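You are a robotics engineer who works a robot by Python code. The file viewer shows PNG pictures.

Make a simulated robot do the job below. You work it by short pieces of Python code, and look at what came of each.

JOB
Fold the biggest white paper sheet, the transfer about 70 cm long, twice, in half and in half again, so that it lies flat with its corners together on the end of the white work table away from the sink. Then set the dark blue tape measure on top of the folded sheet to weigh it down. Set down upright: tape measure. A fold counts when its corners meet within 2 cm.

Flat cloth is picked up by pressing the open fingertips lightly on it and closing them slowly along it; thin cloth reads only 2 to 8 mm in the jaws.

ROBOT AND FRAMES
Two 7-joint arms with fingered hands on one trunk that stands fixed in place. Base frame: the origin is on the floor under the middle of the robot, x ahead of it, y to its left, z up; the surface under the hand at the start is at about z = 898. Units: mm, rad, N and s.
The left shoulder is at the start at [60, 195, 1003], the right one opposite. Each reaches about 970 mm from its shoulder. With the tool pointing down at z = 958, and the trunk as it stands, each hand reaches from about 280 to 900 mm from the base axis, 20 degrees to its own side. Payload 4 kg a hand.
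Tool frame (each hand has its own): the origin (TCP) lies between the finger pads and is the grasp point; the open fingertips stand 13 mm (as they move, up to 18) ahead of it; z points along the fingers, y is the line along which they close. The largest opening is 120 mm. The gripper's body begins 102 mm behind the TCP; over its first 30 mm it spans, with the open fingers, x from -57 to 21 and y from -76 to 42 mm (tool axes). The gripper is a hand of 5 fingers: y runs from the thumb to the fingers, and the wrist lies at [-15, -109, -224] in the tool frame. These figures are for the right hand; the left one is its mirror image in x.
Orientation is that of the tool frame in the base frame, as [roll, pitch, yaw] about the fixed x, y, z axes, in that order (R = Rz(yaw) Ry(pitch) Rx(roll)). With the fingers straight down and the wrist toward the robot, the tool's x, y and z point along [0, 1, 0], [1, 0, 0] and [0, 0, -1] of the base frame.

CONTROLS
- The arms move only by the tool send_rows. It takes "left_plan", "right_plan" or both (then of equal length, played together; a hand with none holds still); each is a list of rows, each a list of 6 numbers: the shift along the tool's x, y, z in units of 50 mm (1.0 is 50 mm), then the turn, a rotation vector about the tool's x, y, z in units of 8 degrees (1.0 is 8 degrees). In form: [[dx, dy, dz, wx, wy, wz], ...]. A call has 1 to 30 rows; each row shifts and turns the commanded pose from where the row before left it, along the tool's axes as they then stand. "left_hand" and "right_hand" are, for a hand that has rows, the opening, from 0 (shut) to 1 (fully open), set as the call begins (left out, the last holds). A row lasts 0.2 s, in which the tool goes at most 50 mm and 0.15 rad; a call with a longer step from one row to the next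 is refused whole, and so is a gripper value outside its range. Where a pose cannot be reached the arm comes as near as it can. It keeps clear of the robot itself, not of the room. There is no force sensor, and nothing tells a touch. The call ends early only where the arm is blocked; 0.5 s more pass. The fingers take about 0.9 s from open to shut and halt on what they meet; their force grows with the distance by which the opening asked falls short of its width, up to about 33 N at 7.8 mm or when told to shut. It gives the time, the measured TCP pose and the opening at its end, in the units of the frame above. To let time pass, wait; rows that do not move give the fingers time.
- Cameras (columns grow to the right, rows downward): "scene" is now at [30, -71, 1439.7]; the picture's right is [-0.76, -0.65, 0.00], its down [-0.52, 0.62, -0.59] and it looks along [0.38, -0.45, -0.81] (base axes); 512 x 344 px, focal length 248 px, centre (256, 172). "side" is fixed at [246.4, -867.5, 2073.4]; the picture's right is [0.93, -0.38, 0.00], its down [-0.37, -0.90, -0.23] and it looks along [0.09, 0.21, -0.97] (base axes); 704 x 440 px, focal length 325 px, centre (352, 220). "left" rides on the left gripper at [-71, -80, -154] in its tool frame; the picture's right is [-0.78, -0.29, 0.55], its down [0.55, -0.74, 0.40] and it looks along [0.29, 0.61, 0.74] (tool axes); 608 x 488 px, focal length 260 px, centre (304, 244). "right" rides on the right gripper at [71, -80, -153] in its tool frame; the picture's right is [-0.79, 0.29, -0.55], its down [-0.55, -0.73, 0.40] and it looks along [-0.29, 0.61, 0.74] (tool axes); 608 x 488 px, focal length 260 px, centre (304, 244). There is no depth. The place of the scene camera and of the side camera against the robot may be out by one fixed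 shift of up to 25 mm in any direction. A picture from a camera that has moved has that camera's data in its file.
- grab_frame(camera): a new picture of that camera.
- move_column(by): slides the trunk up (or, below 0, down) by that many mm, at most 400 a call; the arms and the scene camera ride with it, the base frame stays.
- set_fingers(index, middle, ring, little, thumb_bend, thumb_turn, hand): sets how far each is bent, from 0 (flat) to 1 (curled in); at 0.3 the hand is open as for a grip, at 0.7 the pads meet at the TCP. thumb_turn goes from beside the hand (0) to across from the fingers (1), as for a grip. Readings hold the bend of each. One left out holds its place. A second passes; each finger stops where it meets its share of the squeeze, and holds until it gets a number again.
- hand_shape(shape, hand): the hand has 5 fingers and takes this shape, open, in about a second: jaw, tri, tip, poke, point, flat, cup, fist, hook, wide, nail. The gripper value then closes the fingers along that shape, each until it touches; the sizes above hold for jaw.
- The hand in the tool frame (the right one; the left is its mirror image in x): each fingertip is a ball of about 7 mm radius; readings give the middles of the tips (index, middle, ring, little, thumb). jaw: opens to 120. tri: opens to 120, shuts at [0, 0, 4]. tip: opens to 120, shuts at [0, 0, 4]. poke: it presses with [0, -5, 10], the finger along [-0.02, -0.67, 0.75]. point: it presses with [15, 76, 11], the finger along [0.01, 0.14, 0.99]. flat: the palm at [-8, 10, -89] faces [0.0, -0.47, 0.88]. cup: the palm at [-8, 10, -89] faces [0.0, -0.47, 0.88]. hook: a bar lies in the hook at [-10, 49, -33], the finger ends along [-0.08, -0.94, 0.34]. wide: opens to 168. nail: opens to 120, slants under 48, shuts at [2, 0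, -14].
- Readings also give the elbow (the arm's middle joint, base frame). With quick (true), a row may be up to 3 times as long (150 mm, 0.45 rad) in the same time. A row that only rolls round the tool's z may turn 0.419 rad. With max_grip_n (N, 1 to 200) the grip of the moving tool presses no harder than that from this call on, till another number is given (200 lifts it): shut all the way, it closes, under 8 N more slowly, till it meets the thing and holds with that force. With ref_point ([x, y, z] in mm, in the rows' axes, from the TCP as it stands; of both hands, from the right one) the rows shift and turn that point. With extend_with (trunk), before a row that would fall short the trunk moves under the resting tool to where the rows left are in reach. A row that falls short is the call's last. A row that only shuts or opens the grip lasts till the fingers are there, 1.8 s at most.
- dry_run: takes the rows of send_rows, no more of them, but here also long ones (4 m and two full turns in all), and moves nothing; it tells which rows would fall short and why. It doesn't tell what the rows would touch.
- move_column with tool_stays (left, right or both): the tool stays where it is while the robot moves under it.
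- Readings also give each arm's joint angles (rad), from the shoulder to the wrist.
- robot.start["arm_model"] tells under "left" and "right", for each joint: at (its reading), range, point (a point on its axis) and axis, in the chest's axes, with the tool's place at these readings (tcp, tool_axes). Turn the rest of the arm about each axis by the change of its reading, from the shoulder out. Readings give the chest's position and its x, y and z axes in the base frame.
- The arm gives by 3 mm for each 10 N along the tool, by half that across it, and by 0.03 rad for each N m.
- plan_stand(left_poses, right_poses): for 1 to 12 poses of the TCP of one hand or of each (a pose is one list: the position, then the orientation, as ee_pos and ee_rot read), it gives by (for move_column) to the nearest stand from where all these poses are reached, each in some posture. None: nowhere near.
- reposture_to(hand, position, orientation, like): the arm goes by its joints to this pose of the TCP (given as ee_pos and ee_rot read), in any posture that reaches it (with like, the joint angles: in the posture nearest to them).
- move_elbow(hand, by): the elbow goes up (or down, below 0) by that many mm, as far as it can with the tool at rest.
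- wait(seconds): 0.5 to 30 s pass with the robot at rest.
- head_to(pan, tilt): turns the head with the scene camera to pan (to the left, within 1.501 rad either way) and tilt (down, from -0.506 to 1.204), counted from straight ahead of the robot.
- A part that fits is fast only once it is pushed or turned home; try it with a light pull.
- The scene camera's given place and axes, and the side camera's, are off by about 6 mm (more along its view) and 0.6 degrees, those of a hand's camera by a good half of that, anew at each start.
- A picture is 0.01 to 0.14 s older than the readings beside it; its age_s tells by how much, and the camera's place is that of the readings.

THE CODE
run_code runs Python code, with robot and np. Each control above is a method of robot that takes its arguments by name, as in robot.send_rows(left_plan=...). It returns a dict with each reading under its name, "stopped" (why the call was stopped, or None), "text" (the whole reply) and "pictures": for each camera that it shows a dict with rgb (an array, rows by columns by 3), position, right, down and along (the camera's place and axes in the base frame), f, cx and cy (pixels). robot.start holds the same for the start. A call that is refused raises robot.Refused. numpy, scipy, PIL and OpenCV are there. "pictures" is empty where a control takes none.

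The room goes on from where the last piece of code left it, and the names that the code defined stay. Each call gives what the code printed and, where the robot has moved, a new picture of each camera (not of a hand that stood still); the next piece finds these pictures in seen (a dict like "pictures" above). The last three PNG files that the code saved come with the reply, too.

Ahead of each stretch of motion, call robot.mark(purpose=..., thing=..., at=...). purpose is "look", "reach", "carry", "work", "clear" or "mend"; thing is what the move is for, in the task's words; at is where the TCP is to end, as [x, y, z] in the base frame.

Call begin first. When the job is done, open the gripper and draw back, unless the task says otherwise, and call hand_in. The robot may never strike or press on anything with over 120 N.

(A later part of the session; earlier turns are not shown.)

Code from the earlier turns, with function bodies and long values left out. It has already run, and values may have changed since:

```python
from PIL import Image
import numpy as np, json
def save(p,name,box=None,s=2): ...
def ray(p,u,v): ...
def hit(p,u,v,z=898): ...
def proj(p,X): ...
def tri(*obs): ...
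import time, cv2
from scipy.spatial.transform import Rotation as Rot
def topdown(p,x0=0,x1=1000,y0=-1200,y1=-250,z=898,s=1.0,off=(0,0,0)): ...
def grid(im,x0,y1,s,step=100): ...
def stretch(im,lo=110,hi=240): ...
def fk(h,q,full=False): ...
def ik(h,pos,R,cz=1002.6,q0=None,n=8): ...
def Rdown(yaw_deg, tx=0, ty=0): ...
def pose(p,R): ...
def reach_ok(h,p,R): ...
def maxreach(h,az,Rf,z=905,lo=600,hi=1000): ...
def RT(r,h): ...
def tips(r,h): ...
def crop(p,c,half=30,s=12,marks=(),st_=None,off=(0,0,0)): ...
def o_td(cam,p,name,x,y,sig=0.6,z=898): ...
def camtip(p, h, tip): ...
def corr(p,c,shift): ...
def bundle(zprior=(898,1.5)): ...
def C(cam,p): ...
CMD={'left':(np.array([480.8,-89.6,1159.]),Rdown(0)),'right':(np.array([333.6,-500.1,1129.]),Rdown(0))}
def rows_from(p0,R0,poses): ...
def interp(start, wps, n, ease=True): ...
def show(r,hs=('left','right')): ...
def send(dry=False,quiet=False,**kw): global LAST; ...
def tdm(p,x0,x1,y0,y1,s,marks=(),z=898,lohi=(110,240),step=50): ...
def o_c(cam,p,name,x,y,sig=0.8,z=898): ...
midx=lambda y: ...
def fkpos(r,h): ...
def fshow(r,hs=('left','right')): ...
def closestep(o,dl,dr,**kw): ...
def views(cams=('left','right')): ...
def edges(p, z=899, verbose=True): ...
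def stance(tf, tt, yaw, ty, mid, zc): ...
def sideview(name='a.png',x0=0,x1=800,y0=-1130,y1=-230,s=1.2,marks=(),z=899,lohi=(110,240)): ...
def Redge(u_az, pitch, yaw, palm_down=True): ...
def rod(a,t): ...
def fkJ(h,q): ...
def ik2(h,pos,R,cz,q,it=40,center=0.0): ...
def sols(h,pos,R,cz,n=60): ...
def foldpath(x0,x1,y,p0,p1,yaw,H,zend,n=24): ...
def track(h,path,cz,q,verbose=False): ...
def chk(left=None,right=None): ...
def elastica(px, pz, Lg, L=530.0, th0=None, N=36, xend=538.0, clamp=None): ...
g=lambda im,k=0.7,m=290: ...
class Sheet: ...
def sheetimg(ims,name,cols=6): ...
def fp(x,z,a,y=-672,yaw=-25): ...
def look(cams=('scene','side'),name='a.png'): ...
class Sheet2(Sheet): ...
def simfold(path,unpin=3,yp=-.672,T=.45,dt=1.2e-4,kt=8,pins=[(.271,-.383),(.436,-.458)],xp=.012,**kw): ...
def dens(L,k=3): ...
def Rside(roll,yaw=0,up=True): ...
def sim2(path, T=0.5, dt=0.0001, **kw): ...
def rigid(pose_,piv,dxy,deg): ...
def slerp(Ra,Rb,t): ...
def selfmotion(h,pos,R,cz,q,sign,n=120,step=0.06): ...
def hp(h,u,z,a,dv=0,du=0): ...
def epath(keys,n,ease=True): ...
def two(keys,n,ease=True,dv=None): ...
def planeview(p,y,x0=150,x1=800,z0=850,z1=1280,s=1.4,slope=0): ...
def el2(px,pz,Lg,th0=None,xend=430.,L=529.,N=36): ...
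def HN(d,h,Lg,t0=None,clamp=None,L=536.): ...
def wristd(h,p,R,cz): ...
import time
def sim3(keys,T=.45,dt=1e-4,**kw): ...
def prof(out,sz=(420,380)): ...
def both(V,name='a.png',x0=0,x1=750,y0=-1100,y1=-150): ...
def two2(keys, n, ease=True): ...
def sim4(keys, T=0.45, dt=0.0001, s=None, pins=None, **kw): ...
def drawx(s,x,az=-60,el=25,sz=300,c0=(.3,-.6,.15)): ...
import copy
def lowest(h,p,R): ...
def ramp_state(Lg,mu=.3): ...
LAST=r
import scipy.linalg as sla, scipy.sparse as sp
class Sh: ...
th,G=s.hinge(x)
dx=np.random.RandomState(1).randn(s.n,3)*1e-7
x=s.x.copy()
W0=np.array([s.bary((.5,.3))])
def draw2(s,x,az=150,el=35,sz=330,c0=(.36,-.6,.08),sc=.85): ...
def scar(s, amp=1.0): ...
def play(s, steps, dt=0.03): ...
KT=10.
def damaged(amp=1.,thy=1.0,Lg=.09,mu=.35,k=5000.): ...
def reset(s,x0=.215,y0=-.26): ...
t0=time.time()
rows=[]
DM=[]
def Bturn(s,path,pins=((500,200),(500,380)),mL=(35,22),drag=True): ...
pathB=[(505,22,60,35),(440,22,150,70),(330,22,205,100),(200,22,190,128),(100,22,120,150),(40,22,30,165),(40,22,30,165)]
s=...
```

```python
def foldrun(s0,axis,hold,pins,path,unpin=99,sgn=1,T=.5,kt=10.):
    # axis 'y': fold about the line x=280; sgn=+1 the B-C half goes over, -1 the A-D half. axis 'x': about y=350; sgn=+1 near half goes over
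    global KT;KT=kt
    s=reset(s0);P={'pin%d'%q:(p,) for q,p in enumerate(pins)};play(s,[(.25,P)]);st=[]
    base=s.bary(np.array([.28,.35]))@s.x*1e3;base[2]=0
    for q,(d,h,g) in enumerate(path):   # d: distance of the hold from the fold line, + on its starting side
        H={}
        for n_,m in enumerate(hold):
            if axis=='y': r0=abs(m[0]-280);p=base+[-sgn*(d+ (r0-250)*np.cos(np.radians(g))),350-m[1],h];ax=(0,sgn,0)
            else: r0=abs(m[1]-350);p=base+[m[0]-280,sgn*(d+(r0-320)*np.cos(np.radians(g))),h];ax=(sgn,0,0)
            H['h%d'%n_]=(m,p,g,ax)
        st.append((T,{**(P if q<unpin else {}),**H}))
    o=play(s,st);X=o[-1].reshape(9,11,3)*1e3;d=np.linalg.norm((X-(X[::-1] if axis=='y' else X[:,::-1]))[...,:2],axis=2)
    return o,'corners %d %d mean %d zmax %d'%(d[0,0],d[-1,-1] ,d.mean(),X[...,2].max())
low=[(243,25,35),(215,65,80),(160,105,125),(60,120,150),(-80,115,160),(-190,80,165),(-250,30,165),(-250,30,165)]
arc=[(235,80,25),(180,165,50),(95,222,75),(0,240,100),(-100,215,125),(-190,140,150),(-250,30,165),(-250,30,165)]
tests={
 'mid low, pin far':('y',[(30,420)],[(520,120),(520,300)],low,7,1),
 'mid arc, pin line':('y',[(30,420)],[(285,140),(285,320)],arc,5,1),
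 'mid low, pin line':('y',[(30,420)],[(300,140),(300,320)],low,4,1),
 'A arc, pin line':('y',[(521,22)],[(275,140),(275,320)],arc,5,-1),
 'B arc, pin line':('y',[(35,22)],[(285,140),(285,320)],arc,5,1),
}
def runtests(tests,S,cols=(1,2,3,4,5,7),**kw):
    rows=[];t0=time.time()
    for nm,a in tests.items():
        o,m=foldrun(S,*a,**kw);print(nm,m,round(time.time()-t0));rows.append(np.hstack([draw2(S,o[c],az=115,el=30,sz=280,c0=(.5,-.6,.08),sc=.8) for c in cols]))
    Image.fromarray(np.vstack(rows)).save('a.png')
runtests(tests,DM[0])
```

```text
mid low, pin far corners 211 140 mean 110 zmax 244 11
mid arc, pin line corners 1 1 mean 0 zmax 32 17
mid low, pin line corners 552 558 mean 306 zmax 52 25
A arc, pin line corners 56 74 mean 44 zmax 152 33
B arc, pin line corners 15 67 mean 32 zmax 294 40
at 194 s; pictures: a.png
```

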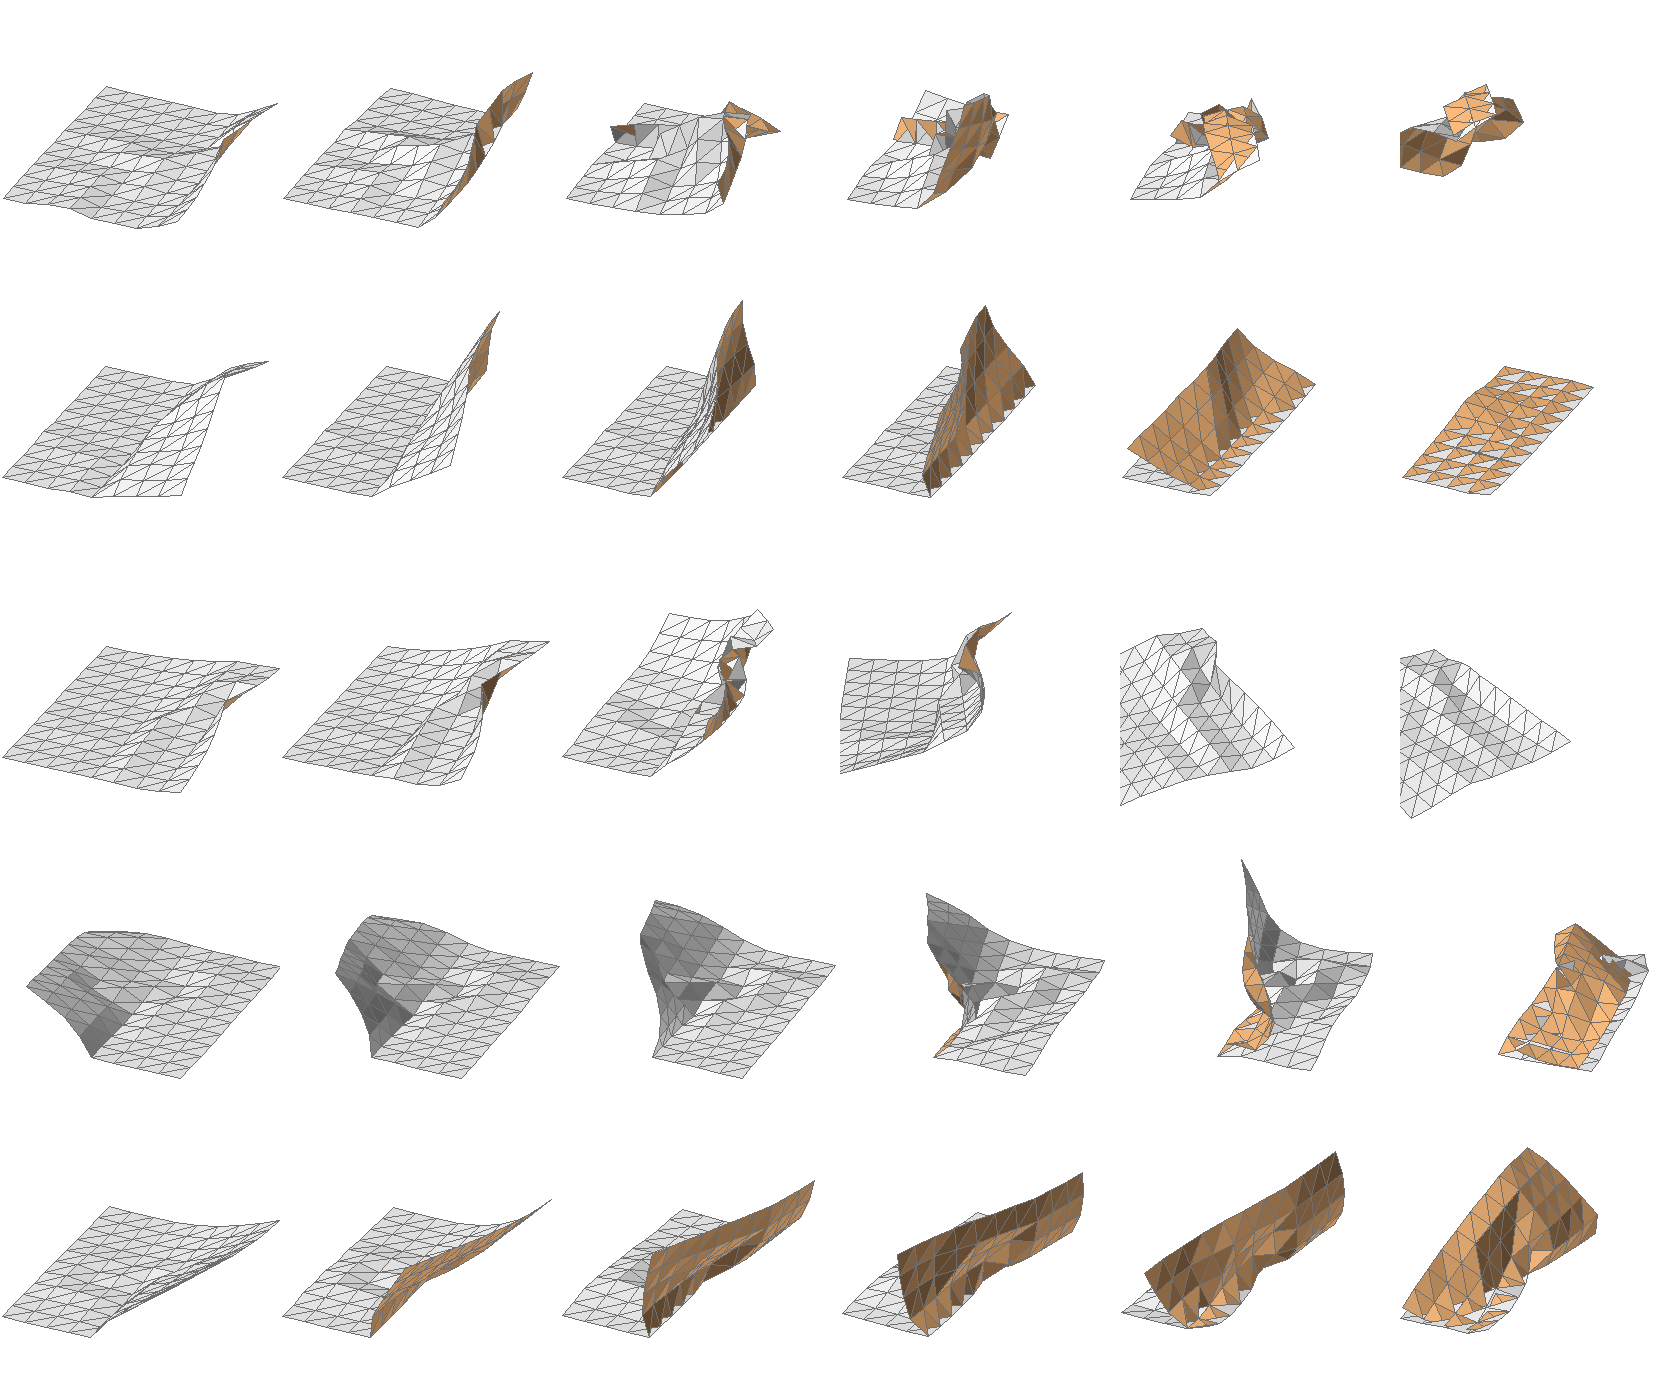

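```python
t0=time.time()
def batch(tests,Ss,**kw):
    for nm,a in tests.items():
        print(nm,'|',' | '.join(foldrun(S,*a,**kw)[1] for S in Ss),round(time.time()-t0),flush=True)
arcA=[(d*.975,h*.975,g) for d,h,g in arc]
tests={
 'A 280/460':('y',[(521,22)],[(275,280),(275,460)],arc,5,-1),
 'A 210/390':('y',[(521,22)],[(275,210),(275,390)],arc,5,-1),
 'B 280/460':('y',[(35,22)],[(285,280),(285,460)],arc,5,1),
 'B 210/390':('y',[(35,22)],[(285,210),(285,390)],arc,5,1),
 'mid420 140/320 early':('y',[(30,420)],[(285,140),(285,320)],arc,4,1),
 'mid420 210/390':('y',[(30,420)],[(285,210),(285,390)],arc,5,1),
}
batch(tests,DM)
```

```text
A 280/460 | corners 4 2 mean 1 zmax 34 | corners 9 441 mean 82 zmax 259 12
A 210/390 | corners 5 1 mean 1 zmax 34 | corners 6 0 mean 0 zmax 42 25
B 280/460 | corners 5 5 mean 2 zmax 40 | corners 6 0 mean 0 zmax 40 39
B 210/390 | corners 57 149 mean 74 zmax 291 | corners 16 124 mean 38 zmax 215 52
mid420 140/320 early | corners 1 1 mean 1 zmax 32 | corners 2 1 mean 1 zmax 31 65
mid420 210/390 | corners 1 1 mean 0 zmax 32 | corners 2 1 mean 1 zmax 31 80
at 194 s; pictures: none, as the robot has not moved
```

```python
t0=time.time();KT=10.
for kw in (dict(amp=1.3,thy=.8,Lg=.075,mu=.25,k=5000.),dict(amp=1.5,thy=1.3,Lg=.11,mu=.3,k=8000.),dict(amp=1.2,thy=.45,Lg=.09,mu=.25,k=2500.)):
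    DM.append(damaged(**kw)[0])
print([round(s.x[:,2].max()*1e3) for s in DM],round(time.time()-t0))
tests={
 'A 210/390':('y',[(521,22)],[(272,215),(272,395)],arc,4,-1),
 'mid420':('y',[(24,430)],[(288,200),(288,380)],arc,4,1),
}
batch(tests,DM[2:])
```

```text
[21, 21, 10, 43, 29] 22
A 210/390 | corners 6 532 mean 132 zmax 185 | corners 39 482 mean 138 zmax 348 | corners 3 89 mean 23 zmax 135 43
mid420 | corners 2 87 mean 28 zmax 81 | corners 554 477 mean 302 zmax 108 | corners 3 2 mean 1 zmax 34 67
at 194 s; pictures: none, as the robot has not moved
```

```python
t0=time.time();rows=[]
for S in DM[2:4]:
    for un in (4,5):
        o,m=foldrun(S,'y',[(24,430)],[(288,200),(288,380)],arc,un,1);print(un,m,round(time.time()-t0))
        rows.append(np.hstack([draw2(S,o[c],az=115,el=30,sz=280,c0=(.5,-.6,.08),sc=.8) for c in (1,2,3,4,5,7)]))
Image.fromarray(np.vstack(rows)).save('a.png')
```

```text
4 corners 2 87 mean 28 zmax 81 8
5 corners 4 90 mean 28 zmax 81 16
4 corners 554 477 mean 302 zmax 108 27
5 corners 53 280 mean 95 zmax 149 38
at 194 s; pictures: a.png
```

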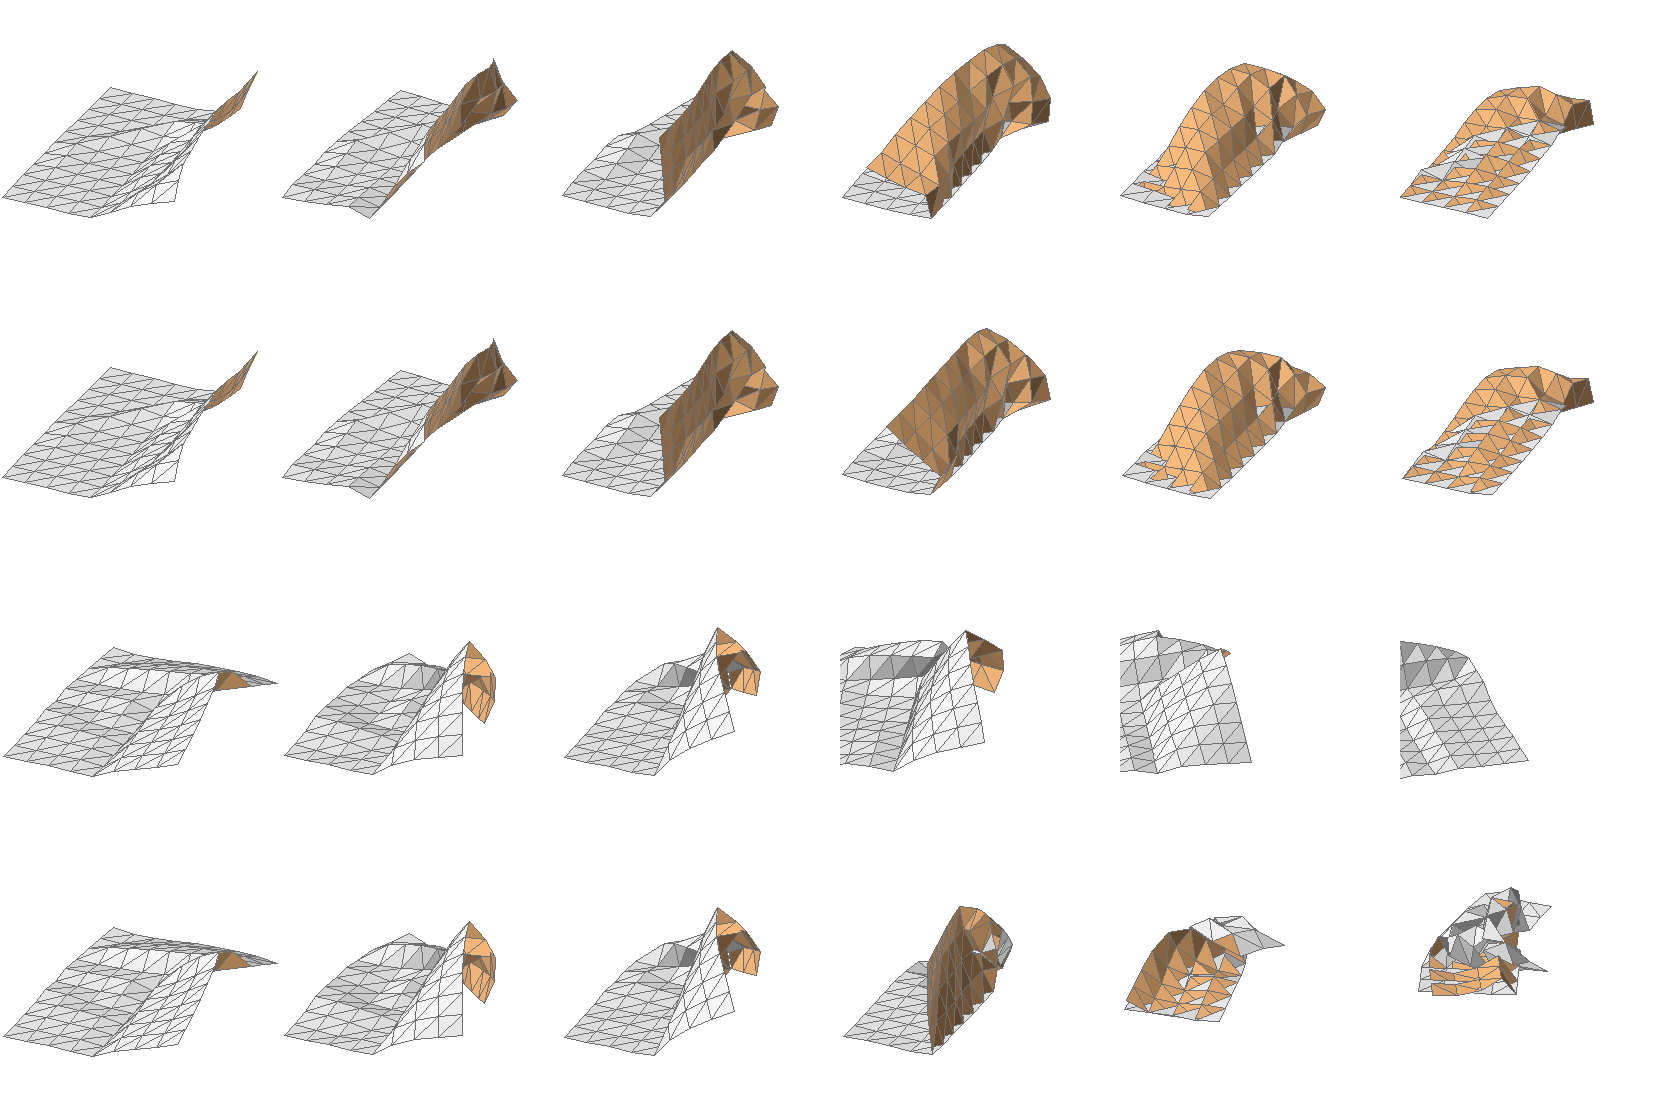

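```python
import os
print(os.cpu_count(),len(os.sched_getaffinity(0)))
t0=time.time()
tests={
 'B 280/460':('y',[(35,22)],[(287,280),(287,460)],arc,5,1),
 'mid300 210/390':('y',[(24,300)],[(287,210),(287,390)],arc,5,1),
 'mid370 280/460':('y',[(24,370)],[(287,280),(287,460)],arc,5,1),
}
batch(tests,DM[2:])
```

```text
2 2
B 280/460 | corners 15 147 mean 52 zmax 348 | corners 166 490 mean 195 zmax 256 | corners 9 0 mean 1 zmax 41 24
mid300 210/390 | corners 0 132 mean 35 zmax 64 | corners 1 173 mean 15 zmax 153 | corners 7 0 mean 2 zmax 31 45
mid370 280/460 | corners 1 94 mean 28 zmax 77 | corners 42 435 mean 100 zmax 295 | corners 2 2 mean 1 zmax 31 69
at 194 s; pictures: none, as the robot has not moved
```

```python
def scorerun(s0,hold,sgn,ang0=65,r=236,ys=None,pins=(280,460),off=6,kt=10.,un=125,first=True):
    global KT;KT=kt
    s=reset(s0);xm=280+sgn*off;ys=ys if ys is not None else np.arange(70,680,35)
    play(s,[(.2,{'pin0':((xm,ys[0]),)})]);base=s.bary(np.array([.28,.35]))@s.x*1e3;base[2]=0;out=[]
    def H(a,rr=r): return {'h':(hold,base+[-sgn*rr*np.cos(np.radians(a)),350-hold[1],max(rr*np.sin(np.radians(a)),25)],min(a+10,165),(0,sgn,0))}
    st=[(.3,{'pin0':((xm,ys[0]),),**H(a)}) for a in (ang0/3,2*ang0/3,ang0)]
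    st+=[(.15,{'pin%d'%(q+1):((xm,y),),**H(ang0)}) for q,y in enumerate(ys[1:])];n1=len(st)
    P={'pinA':((xm,pins[0]),),'pinB':((xm,pins[1]),)}
    st+=[(.4,H(ang0)),(.3,{**P,**H(ang0)})]+[(.35,{**(P if a<=un else {}),**H(a,r if a<170 else abs(hold[0]-280))}) for a in (90,110,125,145,175,175)]
    o=play(s,st);X=o[-1].reshape(9,11,3)*1e3;d=np.linalg.norm((X-X[::-1])[...,:2],axis=2)
    return [o[i] for i in (2,(n1+2)//2,n1-1,n1,n1+4,-1)],'corners %d %d mean %d zmax %d'%(d[0,0],d[-1,-1],d.mean(),X[...,2].max())
t0=time.time();rows=[]
for hold,sgn in (((521,22),-1),((35,22),1)):
    for S in (DM[0],DM[2],DM[3]):
        o,m=scorerun(S,hold,sgn);print(hold,m,round(time.time()-t0));rows.append(np.hstack([draw2(S,x,az=90+sgn*-35,el=30,sz=280,c0=(.5,-.6,.08),sc=.8) for x in o]))
Image.fromarray(np.vstack(rows)).save('a.png')
```

```text
(521, 22) corners 3 2 mean 1 zmax 35 9
(521, 22) corners 3 394 mean 41 zmax 33 20
(521, 22) corners 3 12 mean 4 zmax 42 31
(35, 22) corners 14 3 mean 5 zmax 35 41
(35, 22) corners 435 556 mean 287 zmax 91 49
(35, 22) corners 267 541 mean 225 zmax 314 58
at 194 s; pictures: a.png
```

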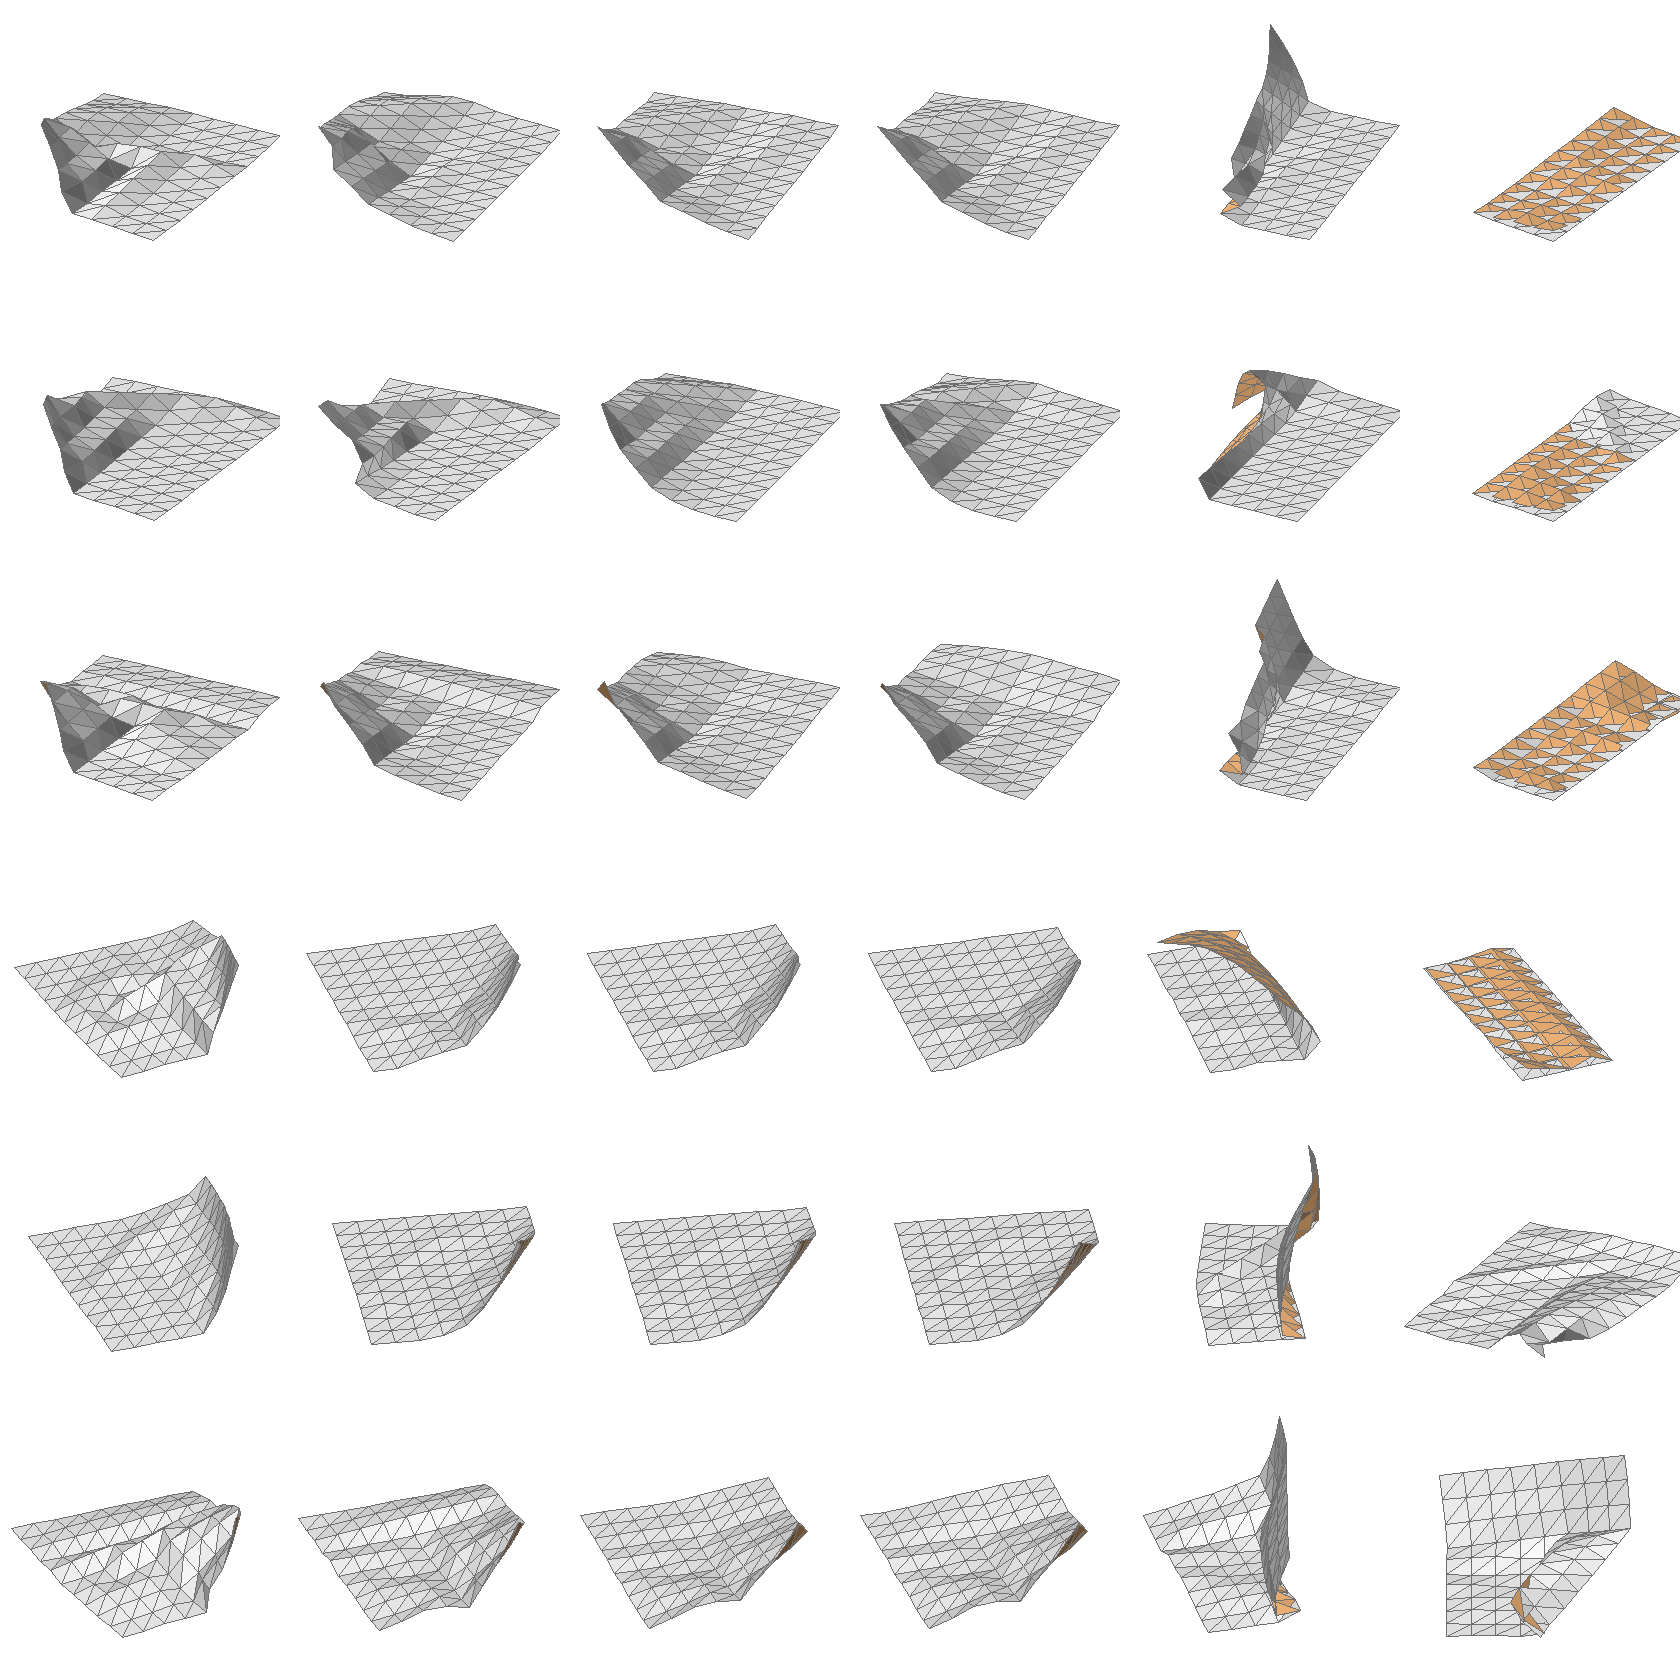

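```python
t0=time.time()
arcx=[(d*320/250,h*320/250 if h>40 else h,g) for d,h,g in arc]
tests={
 'x near mid':('x',[(280,24)],[(190,357),(370,357)],arcx,5,1),
 'x far mid':('x',[(280,676)],[(190,343),(370,343)],arcx,5,-1),
}
batch(tests,DM)
```

```text
x near mid | corners 4 2 mean 1 zmax 30 | corners 4 8 mean 2 zmax 45 | corners 4 90 mean 30 zmax 51 | corners 20 24 mean 23 zmax 102 | corners 5 7 mean 2 zmax 45 19
x far mid | corners 0 0 mean 0 zmax 30 | corners 3 2 mean 1 zmax 30 | corners 0 6 mean 1 zmax 33 | corners 58 28 mean 26 zmax 94 | corners 1 3 mean 1 zmax 32 47
at 194 s; pictures: none, as the robot has not moved
```

```python
t0=time.time()
tests={
 'two hands no pin':('y',[(24,560),(30,22)],[(287,280),(287,460)],arc,0,1),
 'x far corner C':('x',[(24,660)],[(100,343),(280,343)],arcx,5,-1),
}
batch(tests,DM)
```

```text
two hands no pin | corners 527 558 mean 307 zmax 56 | corners 56 299 mean 106 zmax 127 | corners 104 231 mean 114 zmax 121 | corners 535 558 mean 306 zmax 48 | corners 517 554 mean 305 zmax 58 29
x far corner C | corners 7 2 mean 3 zmax 39 | corners 5 108 mean 26 zmax 88 | corners 9 93 mean 22 zmax 97 | corners 12 18 mean 9 zmax 57 | corners 232 616 mean 214 zmax 274 62
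at 194 s; pictures: none, as the robot has not moved
```

```python
t0=time.time();KT=10.
print('real D: (357,-656,335) (524,-637,225) (555,-675,0); B shift (2,-10,21) (-38,-34,0) (2,-14,0)')
def calib(amp=1.,**kw):
    s=Sh(x0=0,y0=0,diag=1,**kw);s.tab=(-1,.2);scar(s,amp);P={'pin1':((60,310),),'pin2':((60,492),)};F=[]
    st=[(.3,P)]+[(.6,{**P,'L':((521,22),(a,-b,c),g,(0,-1,0))}) for a,b,c,g in((441,42,225,80),(280,25,230,108),(200,29,195,128),(292,20,318,92),(467,34,150,68))]
    orig=s.run
    def run(*a): orig(*a);F.append(np.linalg.norm(s.F[2]) if len(s.F)>2 else 0)
    s.run=run;o=play(s,st);del s.run
    print(amp,kw,'D',[np.round(o[i][-1]*1e3).astype(int).tolist() for i in (3,4,5)],'B',[np.round(o[i][0]*1e3).astype(int).tolist() for i in (3,4,5)],'F',np.round(F[1:],1),round(time.time()-t0),flush=True)
    return s,o
CAL=[calib(a,**kw) for a,kw in ((1,dict(Lg=.09,k=5000.,thy=1.)),(1,dict(Lg=.075,k=5000.,thy=.8)),(1,dict(Lg=.12,k=5000.,thy=1.)),(1,dict(Lg=.12,k=20000.,thy=1.)),(1,dict(Lg=.09,k=1500.,thy=1.)),(2,dict(Lg=.09,k=5000.,thy=1.)),(1,dict(Lg=.09,k=5000.,thy=.4)),(2,dict(Lg=.12,k=5000.,thy=.6)))]
```

```text
real D: (357,-656,335) (524,-637,225) (555,-675,0); B shift (2,-10,21) (-38,-34,0) (2,-14,0)
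1 {'Lg': 0.09, 'k': 5000.0, 'thy': 1.0} D [[561, -550, 182], [521, -647, 220], [566, -682, 5]] B [[19, -20, 5], [3, 0, 0], [2, 0, 0]] F [0.3 0.4 0.5 0.4 0.1] 3
1 {'Lg': 0.075, 'k': 5000.0, 'thy': 0.8} D [[534, -455, 0], [537, -493, 0], [563, -680, 0]] B [[-2, 0, 0], [-8, -2, 0], [-1, 0, 0]] F [0.3 0.2 0.2 0.8 0.1] 8
1 {'Lg': 0.12, 'k': 5000.0, 'thy': 1.0} D [[485, -601, 233], [507, -634, 195], [554, -698, 66]] B [[-1, 0, 0], [-2, 0, 0], [0, 0, 0]] F [0.3 0.2 0.3 0.3 0.4] 12
1 {'Lg': 0.12, 'k': 20000.0, 'thy': 1.0} D [[439, -577, 372], [479, -660, 296], [567, -683, 0]] B [[-10, -7, 0], [-16, -7, 0], [-1, -1, 0]] F [0.5 2.2 1.7 0.7 0.3] 17
1 {'Lg': 0.09, 'k': 1500.0, 'thy': 1.0} D [[562, -553, 71], [561, -580, 84], [564, -670, 0]] B [[-1, 0, 0], [-5, -1, 0], [2, 0, 0]] F [0.2 0.1 0.1 0.4 0.2] 21
2 {'Lg': 0.09, 'k': 5000.0, 'thy': 1.0} D [[532, -509, 103], [521, -523, 9], [566, -679, 0]] B [[3, -5, 0], [5, 0, 0], [-1, 0, 0]] F [0.3 0.2 0.5 0.3 0.2] 26
1 {'Lg': 0.09, 'k': 5000.0, 'thy': 0.4} D [[524, -599, 203], [441, -680, 304], [564, -685, 19]] B [[19, -17, 13], [2, 0, 0], [1, 0, 0]] F [0.3 0.2 0.2 0.5 0.1] 31
2 {'Lg': 0.12, 'k': 5000.0, 'thy': 0.6} D [[296, -682, 304], [230, -691, 359], [560, -687, 7]] B [[0, 0, 0], [-1, 0, 0], [-1, 0, 0]] F [0.4 0.3 0.3 0.4 0.1] 35
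at 194 s; pictures: none, as the robot has not moved
```

```python
t0=time.time();KT=10.
DS=[damaged(**kw)[0] for kw in (dict(amp=1.3,thy=.9,Lg=.10,mu=.35,k=25000.),dict(amp=2,thy=.6,Lg=.10,mu=.35,k=25000.),dict(amp=1.5,thy=1.2,Lg=.085,mu=.35,k=15000.))]
print([(round(s.x[:,2].max()*1e3),round(np.linalg.norm(s.x[0]-s.x[10])*1e3),round(np.linalg.norm(s.x[88]-s.x[98])*1e3)) for s in DS],round(time.time()-t0))
tests={
 'x far mid':('x',[(280,676)],[(190,343),(370,343)],arcx,5,-1),
 'y mid':('y',[(24,350)],[(287,245),(287,425)],arc,5,1),
}
batch(tests,DS)
Image.fromarray(np.hstack([draw2(s,s.x,sz=450) for s in DS])).save('a.png')
```

```text
[(44, 670, 696), (64, 699, 698), (11, 700, 700)] 21
x far mid | corners 110 271 mean 110 zmax 223 | corners 113 42 mean 50 zmax 143 | corners 0 1 mean 0 zmax 30 43
y mid | corners 321 313 mean 156 zmax 246 | corners 222 202 mean 54 zmax 137 | corners 2 1 mean 1 zmax 31 67
at 194 s; pictures: a.png
```

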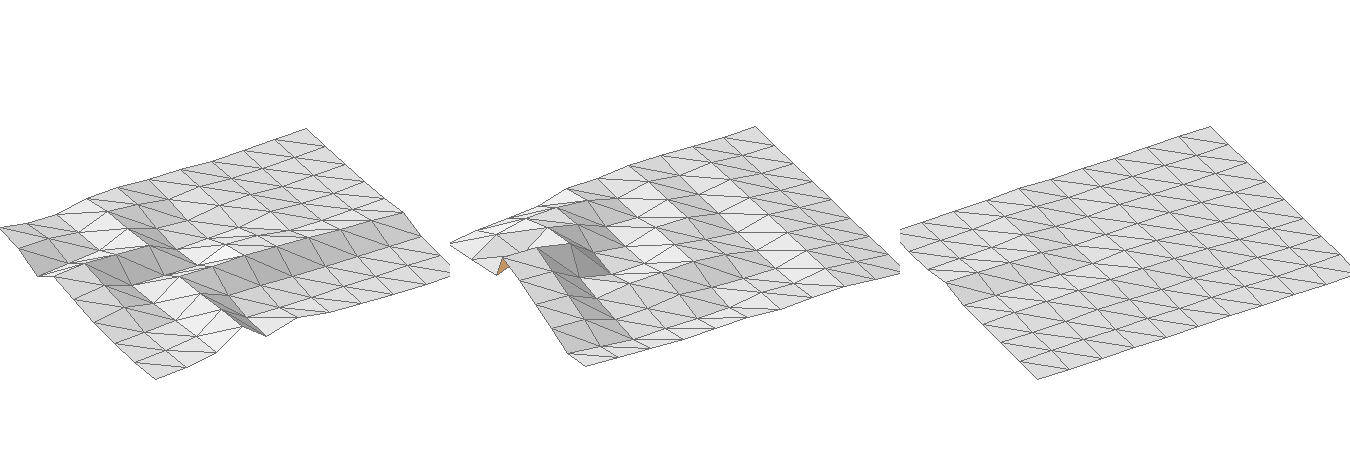

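```python
def Rpin(lean,yaw=-90): return Rot.from_euler('y',lean,degrees=True).as_matrix()@Rdown(yaw)
print(np.round(Rpin(35),2))
p0,R0=CMD['left'];print(np.round(R0,2),LAST['left_joint angles'],np.degrees(Rot.from_matrix(R0.T@Rpin(30)).magnitude()))
for lean in (0,30,45):
    print(lean,[(round(m,2),np.round(q,2).tolist(),pts[3].round().tolist()) for m,q,pts in sols('left',np.array([330,-520,895.]),Rpin(lean),1100,30)][:3])
hov=(np.array([420,-330,1150.]),Rpin(20))
path=interp(CMD['left'],[(p0-R0[:,2]*55,R0),(np.array([520,-190,1060.]),slerp(R0,hov[1],.3)),(np.array([470,-240,1140.]),slerp(R0,hov[1],.7)),hov],28)
print(chk(left=path));print(track('left',path,1166,np.array(LAST['left_joint angles']),True))
```

```text
[[ 0.8  0.  -0.6]
 [ 0.  -1.   0. ]
 [-0.6 -0.  -0.8]]
[[ 0.3 -0.9  0.2]
 [ 0.6  0.  -0.8]
 [ 0.8  0.4  0.5]] [0.021, 1.798, 0.84, 0.771, 0.857, 1.625, 2.627] 146.53380520557835
0 [(np.float64(0.67), [-1.03, 1.38, 0.36, 1.02, -0.43, 0.52, -0.17], [231.0, -85.0, 1235.0]), (np.float64(0.64), [-1.35, 1.42, -0.57, 1.15, -1.9, -0.67, 1.87], [156.0, -118.0, 1237.0]), (np.float64(0.62), [-1.29, 1.44, -0.21, 0.81, 0.48, 0.66, -0.63], [164.0, -121.0, 1225.0])]
30 [(np.float64(0.24), [-1.04, 1.82, -0.84, 0.39, -1.61, -1.24, 2.31], [254.0, -102.0, 1092.0]), (np.float64(0.14), [-0.85, 1.92, 1.92, 0.39, -1.48, 1.23, -0.24], [255.0, -102.0, 1093.0])]
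45 []
left hand would fall short: row 13, 14, 15, 16, 17, 18, 19, 20, 21, 22, 23, 24, 25, 26, 27, 28 (row 13: joint 7 at its end (1 is at the shoulder); short by 9.0 mm and 0.087 rad; another posture of the arm reaches the last pose; with extend_with the robot looks for a place from which the rows are in reach)
   [ 531.5 -271.4 1028. ] e0.1 [0.02, 1.77, 0.73, 0.79, 0.94, 1.67, 2.58] elbow [ 400.6  145.  1081.9] wrist [593.9 -78.5 883.3]
   [ 523.8 -231.7 1011.4] e0.1 [0.14, 1.68, 0.67, 0.99, 0.94, 1.63, 2.56] elbow [ 406.5  194.  1092.5] wrist [577.6 -30.3 875.2]
   [ 522.1 -205.4 1027.1] e0.0 [0.18, 1.42, 0.52, 1.32, 1.14, 1.46, 2.62] elbow [ 410.8  243.  1168.8] wrist [549.3  21.4 927.9]
   [ 520.6 -190.5 1055. ] e0.1 [0.06, 1.12, 0.3, 1.57, 1.4, 1.36, 2.77] elbow [ 392.3  243.9 1278.3] wrist [ 525.4   54.4 1009.4]
   [ 511.9 -195.7 1085.1] e25.9 [-0.18, 0.85, 0.08, 1.72, 1.56, 1.22, 2.96] elbow [ 344.1  213.3 1376.8] wrist [ 505.3   52.6 1104.7]
   [ 492.1 -214.9 1119.5] e129.9 [-0.56, 0.65, -0.19, 1.75, 1.56, 1.04, 2.96] elbow [ 268.5  167.6 1451.3] wrist [ 484.1   18.2 1212.4]
   [ 470.5 -239.3 1139.8] e257.4 [-1.22, 0.71, -0.82, 1.66, 1.54, 1.11, 2.96] elbow [ 171.    68.1 1478.1] wrist [ 460.2  -43.2 1305.3]
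   [ 451.3 -269.  1146. ] e367.4 [-1.54, 0.99, -1.2, 1.49, 1.57, 1.33, 2.96] elbow [ 103.2  -24.6 1441.4] wrist [ 436.1 -120.  1364.3]
   [ 433.5 -302.7 1149.2] e451.0 [-1.61, 1.15, -1.31, 1.28, 1.57, 1.5, 2.96] elbow [  83.8  -66.5 1404.9] wrist [ 415.  -193.4 1397.7]
   [ 420. -330. 1150.] e507.1 [-1.6, 1.23, -1.33, 1.11, 1.57, 1.61, 2.96] elbow [  86.   -83.2 1385.1] wrist [ 400.4 -245.  1413.6]
(np.float64(507.1), np.float64(0.04), np.float64(0.23))
at 194 s; pictures: scene, side
```

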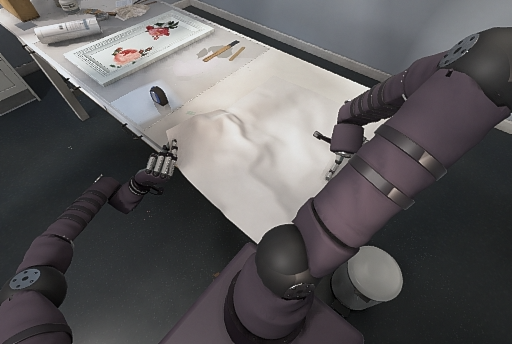

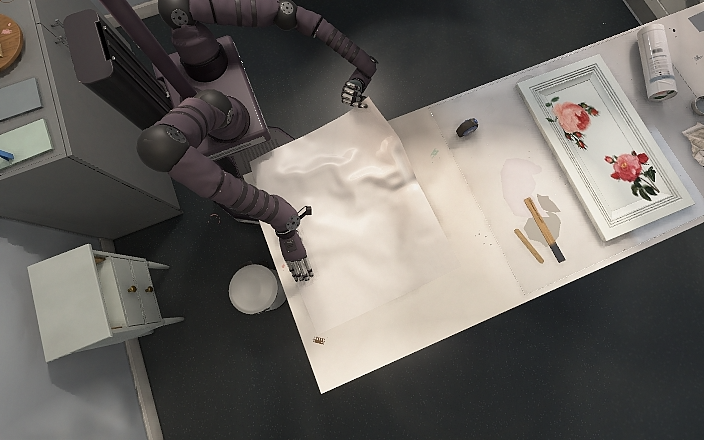

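```python
import multiprocessing as mp, itertools
ALL=[DM[0],DM[2],DM[3],DS[0],DS[1],DS[2]]
def cornerrun(si,hold=(521,22),sgn=-1,y1=210,r=238,dy=0,un=125,off=6,kt=20.,lead=10,repin=False,full=False):
    global KT;KT=kt
    s=reset(ALL[si]);xm=280+sgn*off;P={'pinA':((xm,y1),),'pinB':((xm,y1+180),)};play(s,[(.25,P)]);base=s.bary(np.array([.28,.35]))@s.x*1e3;base[2]=0
    def H(a,rr): return {'h':(hold,base+[-sgn*rr*np.cos(np.radians(a)),350-hold[1]-dy*np.sin(np.radians(a)),max(rr*np.sin(np.radians(a)),25)],min(a+lead,165),(0,sgn,0))}
    st=[(.35,{**(P if a<=un else {}),**H(a,r if a<170 else abs(hold[0]-280))}) for a in (20,45,70,90,110,125,145,175,175)]
    o=play(s,st);X=o[-1].reshape(9,11,3)*1e3;d=np.linalg.norm((X-X[::-1])[...,:2],axis=2)
    return (o,d.mean()) if full else int(d.mean())
def _job(a): return globals()[a[0]](*a[1],**a[2])
def pmap(jobs):
    rd,out=[],[None]*len(jobs)
    import pickle
    for w in (0,1):
        r_,w_=os.pipe();pid=os.fork()
        if pid==0:
            try: res=[(i,_job(j)) for i,j in enumerate(jobs) if i%2==w]
            except Exception as e: res=[(w,repr(e))]
            with os.fdopen(w_,'wb') as f: pickle.dump(res,f)
            os._exit(0)
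        os.close(w_);rd.append((pid,r_))
    for pid,r_ in rd:
        with os.fdopen(r_,'rb') as f:
            for i,v in pickle.load(f): out[i]=v
        os.waitpid(pid,0)
    return out
t0=time.time()
def table(fn,variants,idx=range(6)):
    res=pmap([(fn,(i,),v) for v in variants for i in idx]);n=len(idx)
    for q,v in enumerate(variants): print(v,res[q*n:(q+1)*n])
    print(round(time.time()-t0))
table('cornerrun',[dict(y1=210),dict(y1=315),dict(y1=420)])
```

```text
{'y1': 210} [1, 123, 136, 2, 170, 26]
{'y1': 315} [1, 138, 131, 193, 276, 134]
{'y1': 420} [139, 40, 216, 289, 282, 298]
64
at 194 s; pictures: none, as the robot has not moved
```

```python
def sc_(si,**kw): return int(scorerun(ALL[si],(521,22),-1,**kw)[1].split()[4])
def fr_(si,a,**kw): return int(foldrun(ALL[si],*a,**kw)[1].split()[4])
t0=time.time()
table('sc_',[dict(),dict(ang0=50,pins=(245,425))])
```

```text
{} [1, 41, 4, 1, 1, 17]
{'ang0': 50, 'pins': (245, 425)} [53, 40, 68, 2, 2, 1]
65
at 194 s; pictures: none, as the robot has not moved
```

```python
def sc2_(si,**kw): return scorerun(ALL[si],(521,22),-1,**kw)
res=pmap([('sc2_',(i,),{}) for i in (0,2,3,4)]);rows=[]
for (o,m),i in zip(res,(0,2,3,4)):
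    S=ALL[i];X=o[3].reshape(9,11,3)*1e3;print(m,'midline near/far',X[4,0].round(),X[4,5].round(),X[4,10].round(),'B',X[0,0].round(),'C',X[0,10].round(),'pinch',(S.bary((.521,.022))@o[3]*1e3).round())
    rows.append(np.hstack([draw2(S,x,az=160,el=35,sz=290,c0=(.45,-.6,.08),sc=.85) for x in o]))
Image.fromarray(np.vstack(rows)).save('a.png')
```

```text
corners 3 2 mean 1 zmax 35 midline near/far [ 405. -270.   65.] [ 488. -603.    0.] [ 571. -942.   12.] B [ 139. -327.   -0.] C [  300. -1009.    -0.] pinch [ 595. -283.  214.]
corners 3 12 mean 4 zmax 42 midline near/far [ 415. -266.   55.] [ 487. -603.   -0.] [ 559. -940.   49.] B [ 145. -317.    2.] C [  286. -1001.    26.] pinch [ 594. -287.  214.]
corners 5 1 mean 1 zmax 44 midline near/far [ 403. -291.   88.] [ 511. -611.   -0.] [ 615. -945.    2.] B [ 142. -362.   17.] C [  347. -1028.    -0.] pinch [ 592. -294.  214.]
corners 3 2 mean 1 zmax 46 midline near/far [ 399. -301.   92.] [ 507. -618.   -0.] [ 613. -950.   25.] B [ 139. -369.   29.] C [  347. -1036.     4.] pinch [ 594. -298.  214.]
at 194 s; pictures: a.png
```

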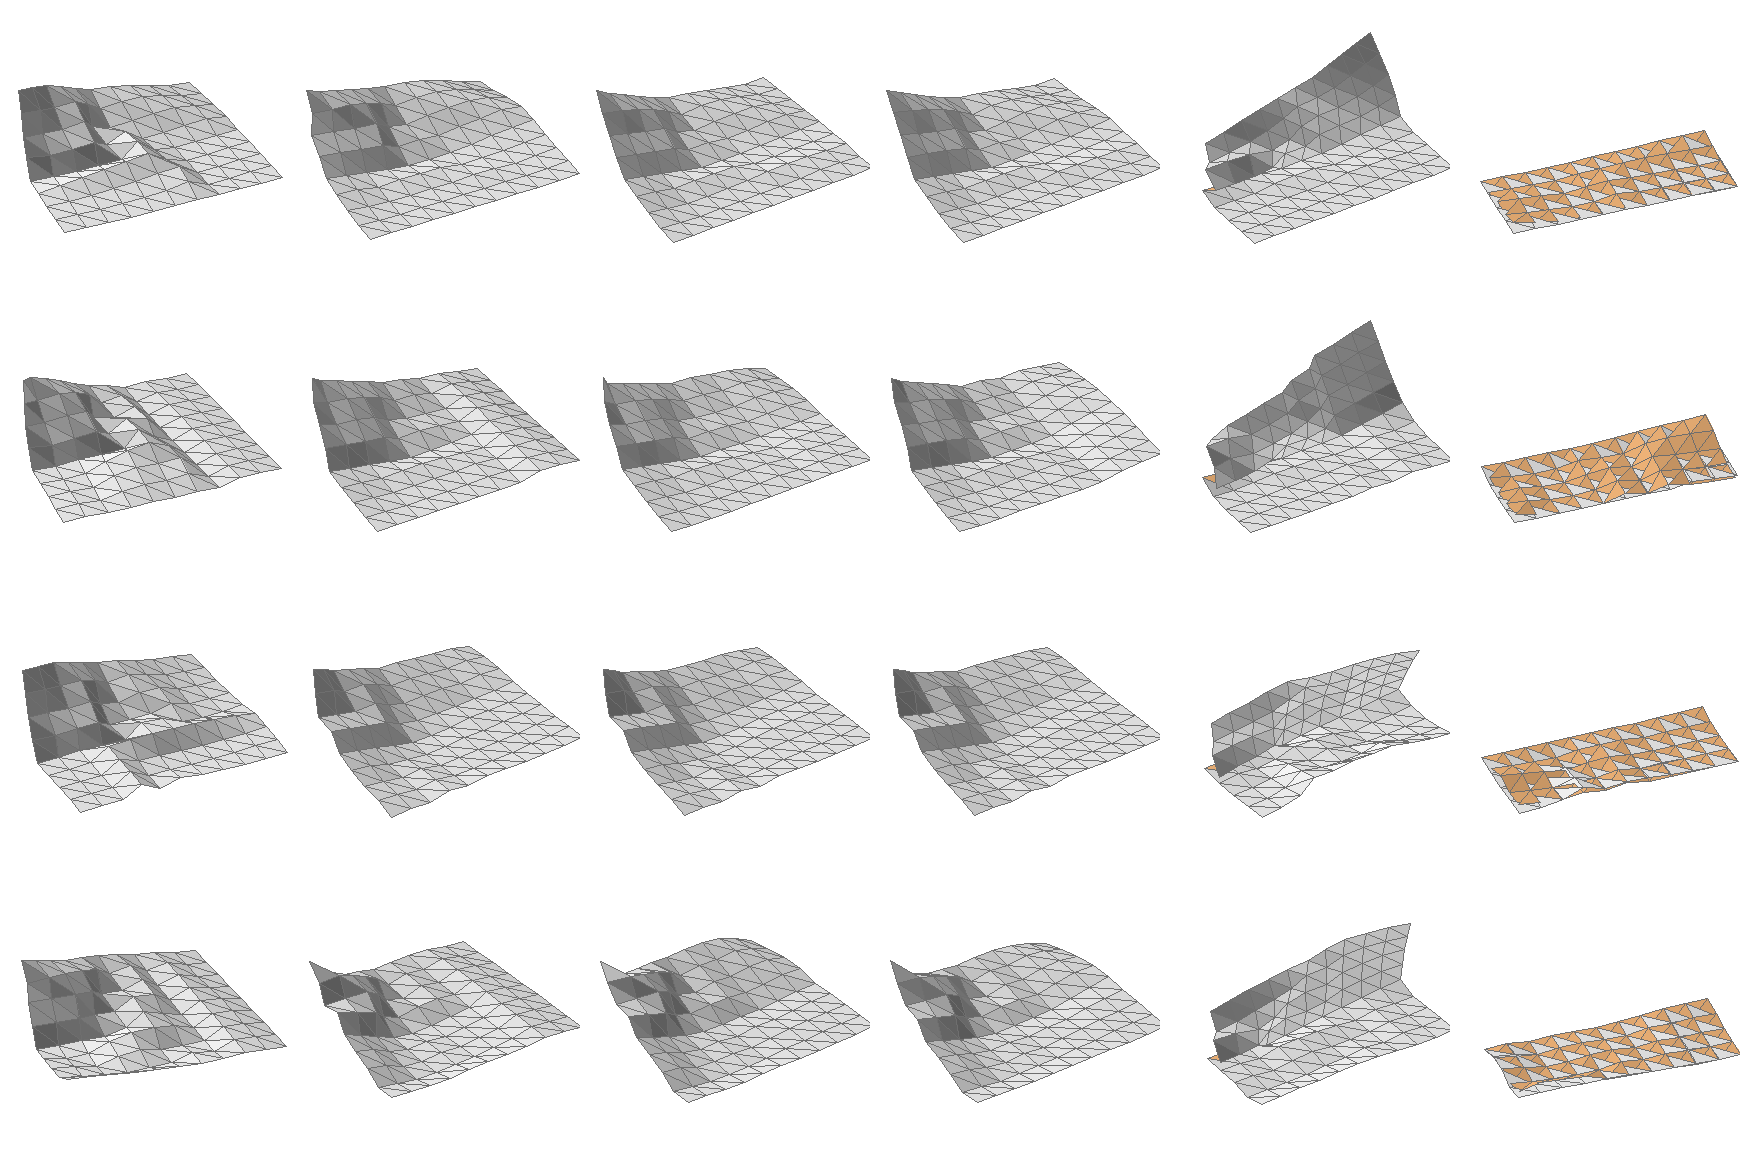

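```python
def tautrun(si,y1=280,re=200,sl=0,un=110,off=6,kt=20.,lead=15,a1=30,a2=110,full=False,S=None):
    global KT;KT=kt;hold=(521,22);sgn=-1
    s=reset(S or ALL[si]);xm=280+sgn*off;y2=y1+180;P={'pinA':((xm,y1),),'pinB':((xm,y2),)};play(s,[(.25,P)])
    pa,pb=(s.bary(np.array([xm,y])/1e3)@s.x*1e3 for y in (y1,y2));e2=(pb-pa)*[1,1,0];e2/=np.linalg.norm(e2);e1=np.array([-e2[1],e2[0],0]);R0=241+off
    def H(a,r,dy=None):
        if dy is None: dy=(y2-22)-np.sqrt((np.hypot(R0,y2-22)-sl)**2-r*r)
        p=pb*[1,1,0]+e1*r*np.cos(np.radians(a))+e2*(22+dy-y2)+[0,0,max(r*np.sin(np.radians(a)),25)]
        return {'h':(hold,p,min(a+lead,165),(0,sgn,0))}
    st=[(.35,{**(P if a<=un else {}),**H(a,np.interp(a,[a1,a2],[R0,re]))}) for a in (20,45,70,90,110,125,145)]+[(.35,H(175,(re+235)/2,-8)),(.35,H(175,235,0))]
    o=play(s,st);X=o[-1].reshape(9,11,3)*1e3;d=np.linalg.norm((X-X[::-1])[...,:2],axis=2)
    return (o,d.mean()) if full else int(d.mean())
t0=time.time();table('tautrun',[dict(re=225),dict(re=200),dict(re=175),dict(re=200,sl=8)])
```

```text
{'re': 225} [1, 114, 129, 275, 288, 159]
{'re': 200} [0, 115, 140, 295, 292, 173]
{'re': 175} [1, 115, 139, 304, 295, 299]
{'re': 200, 'sl': 8} [1, 112, 88, 302, 300, 299]
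101
at 194 s; pictures: none, as the robot has not moved
```

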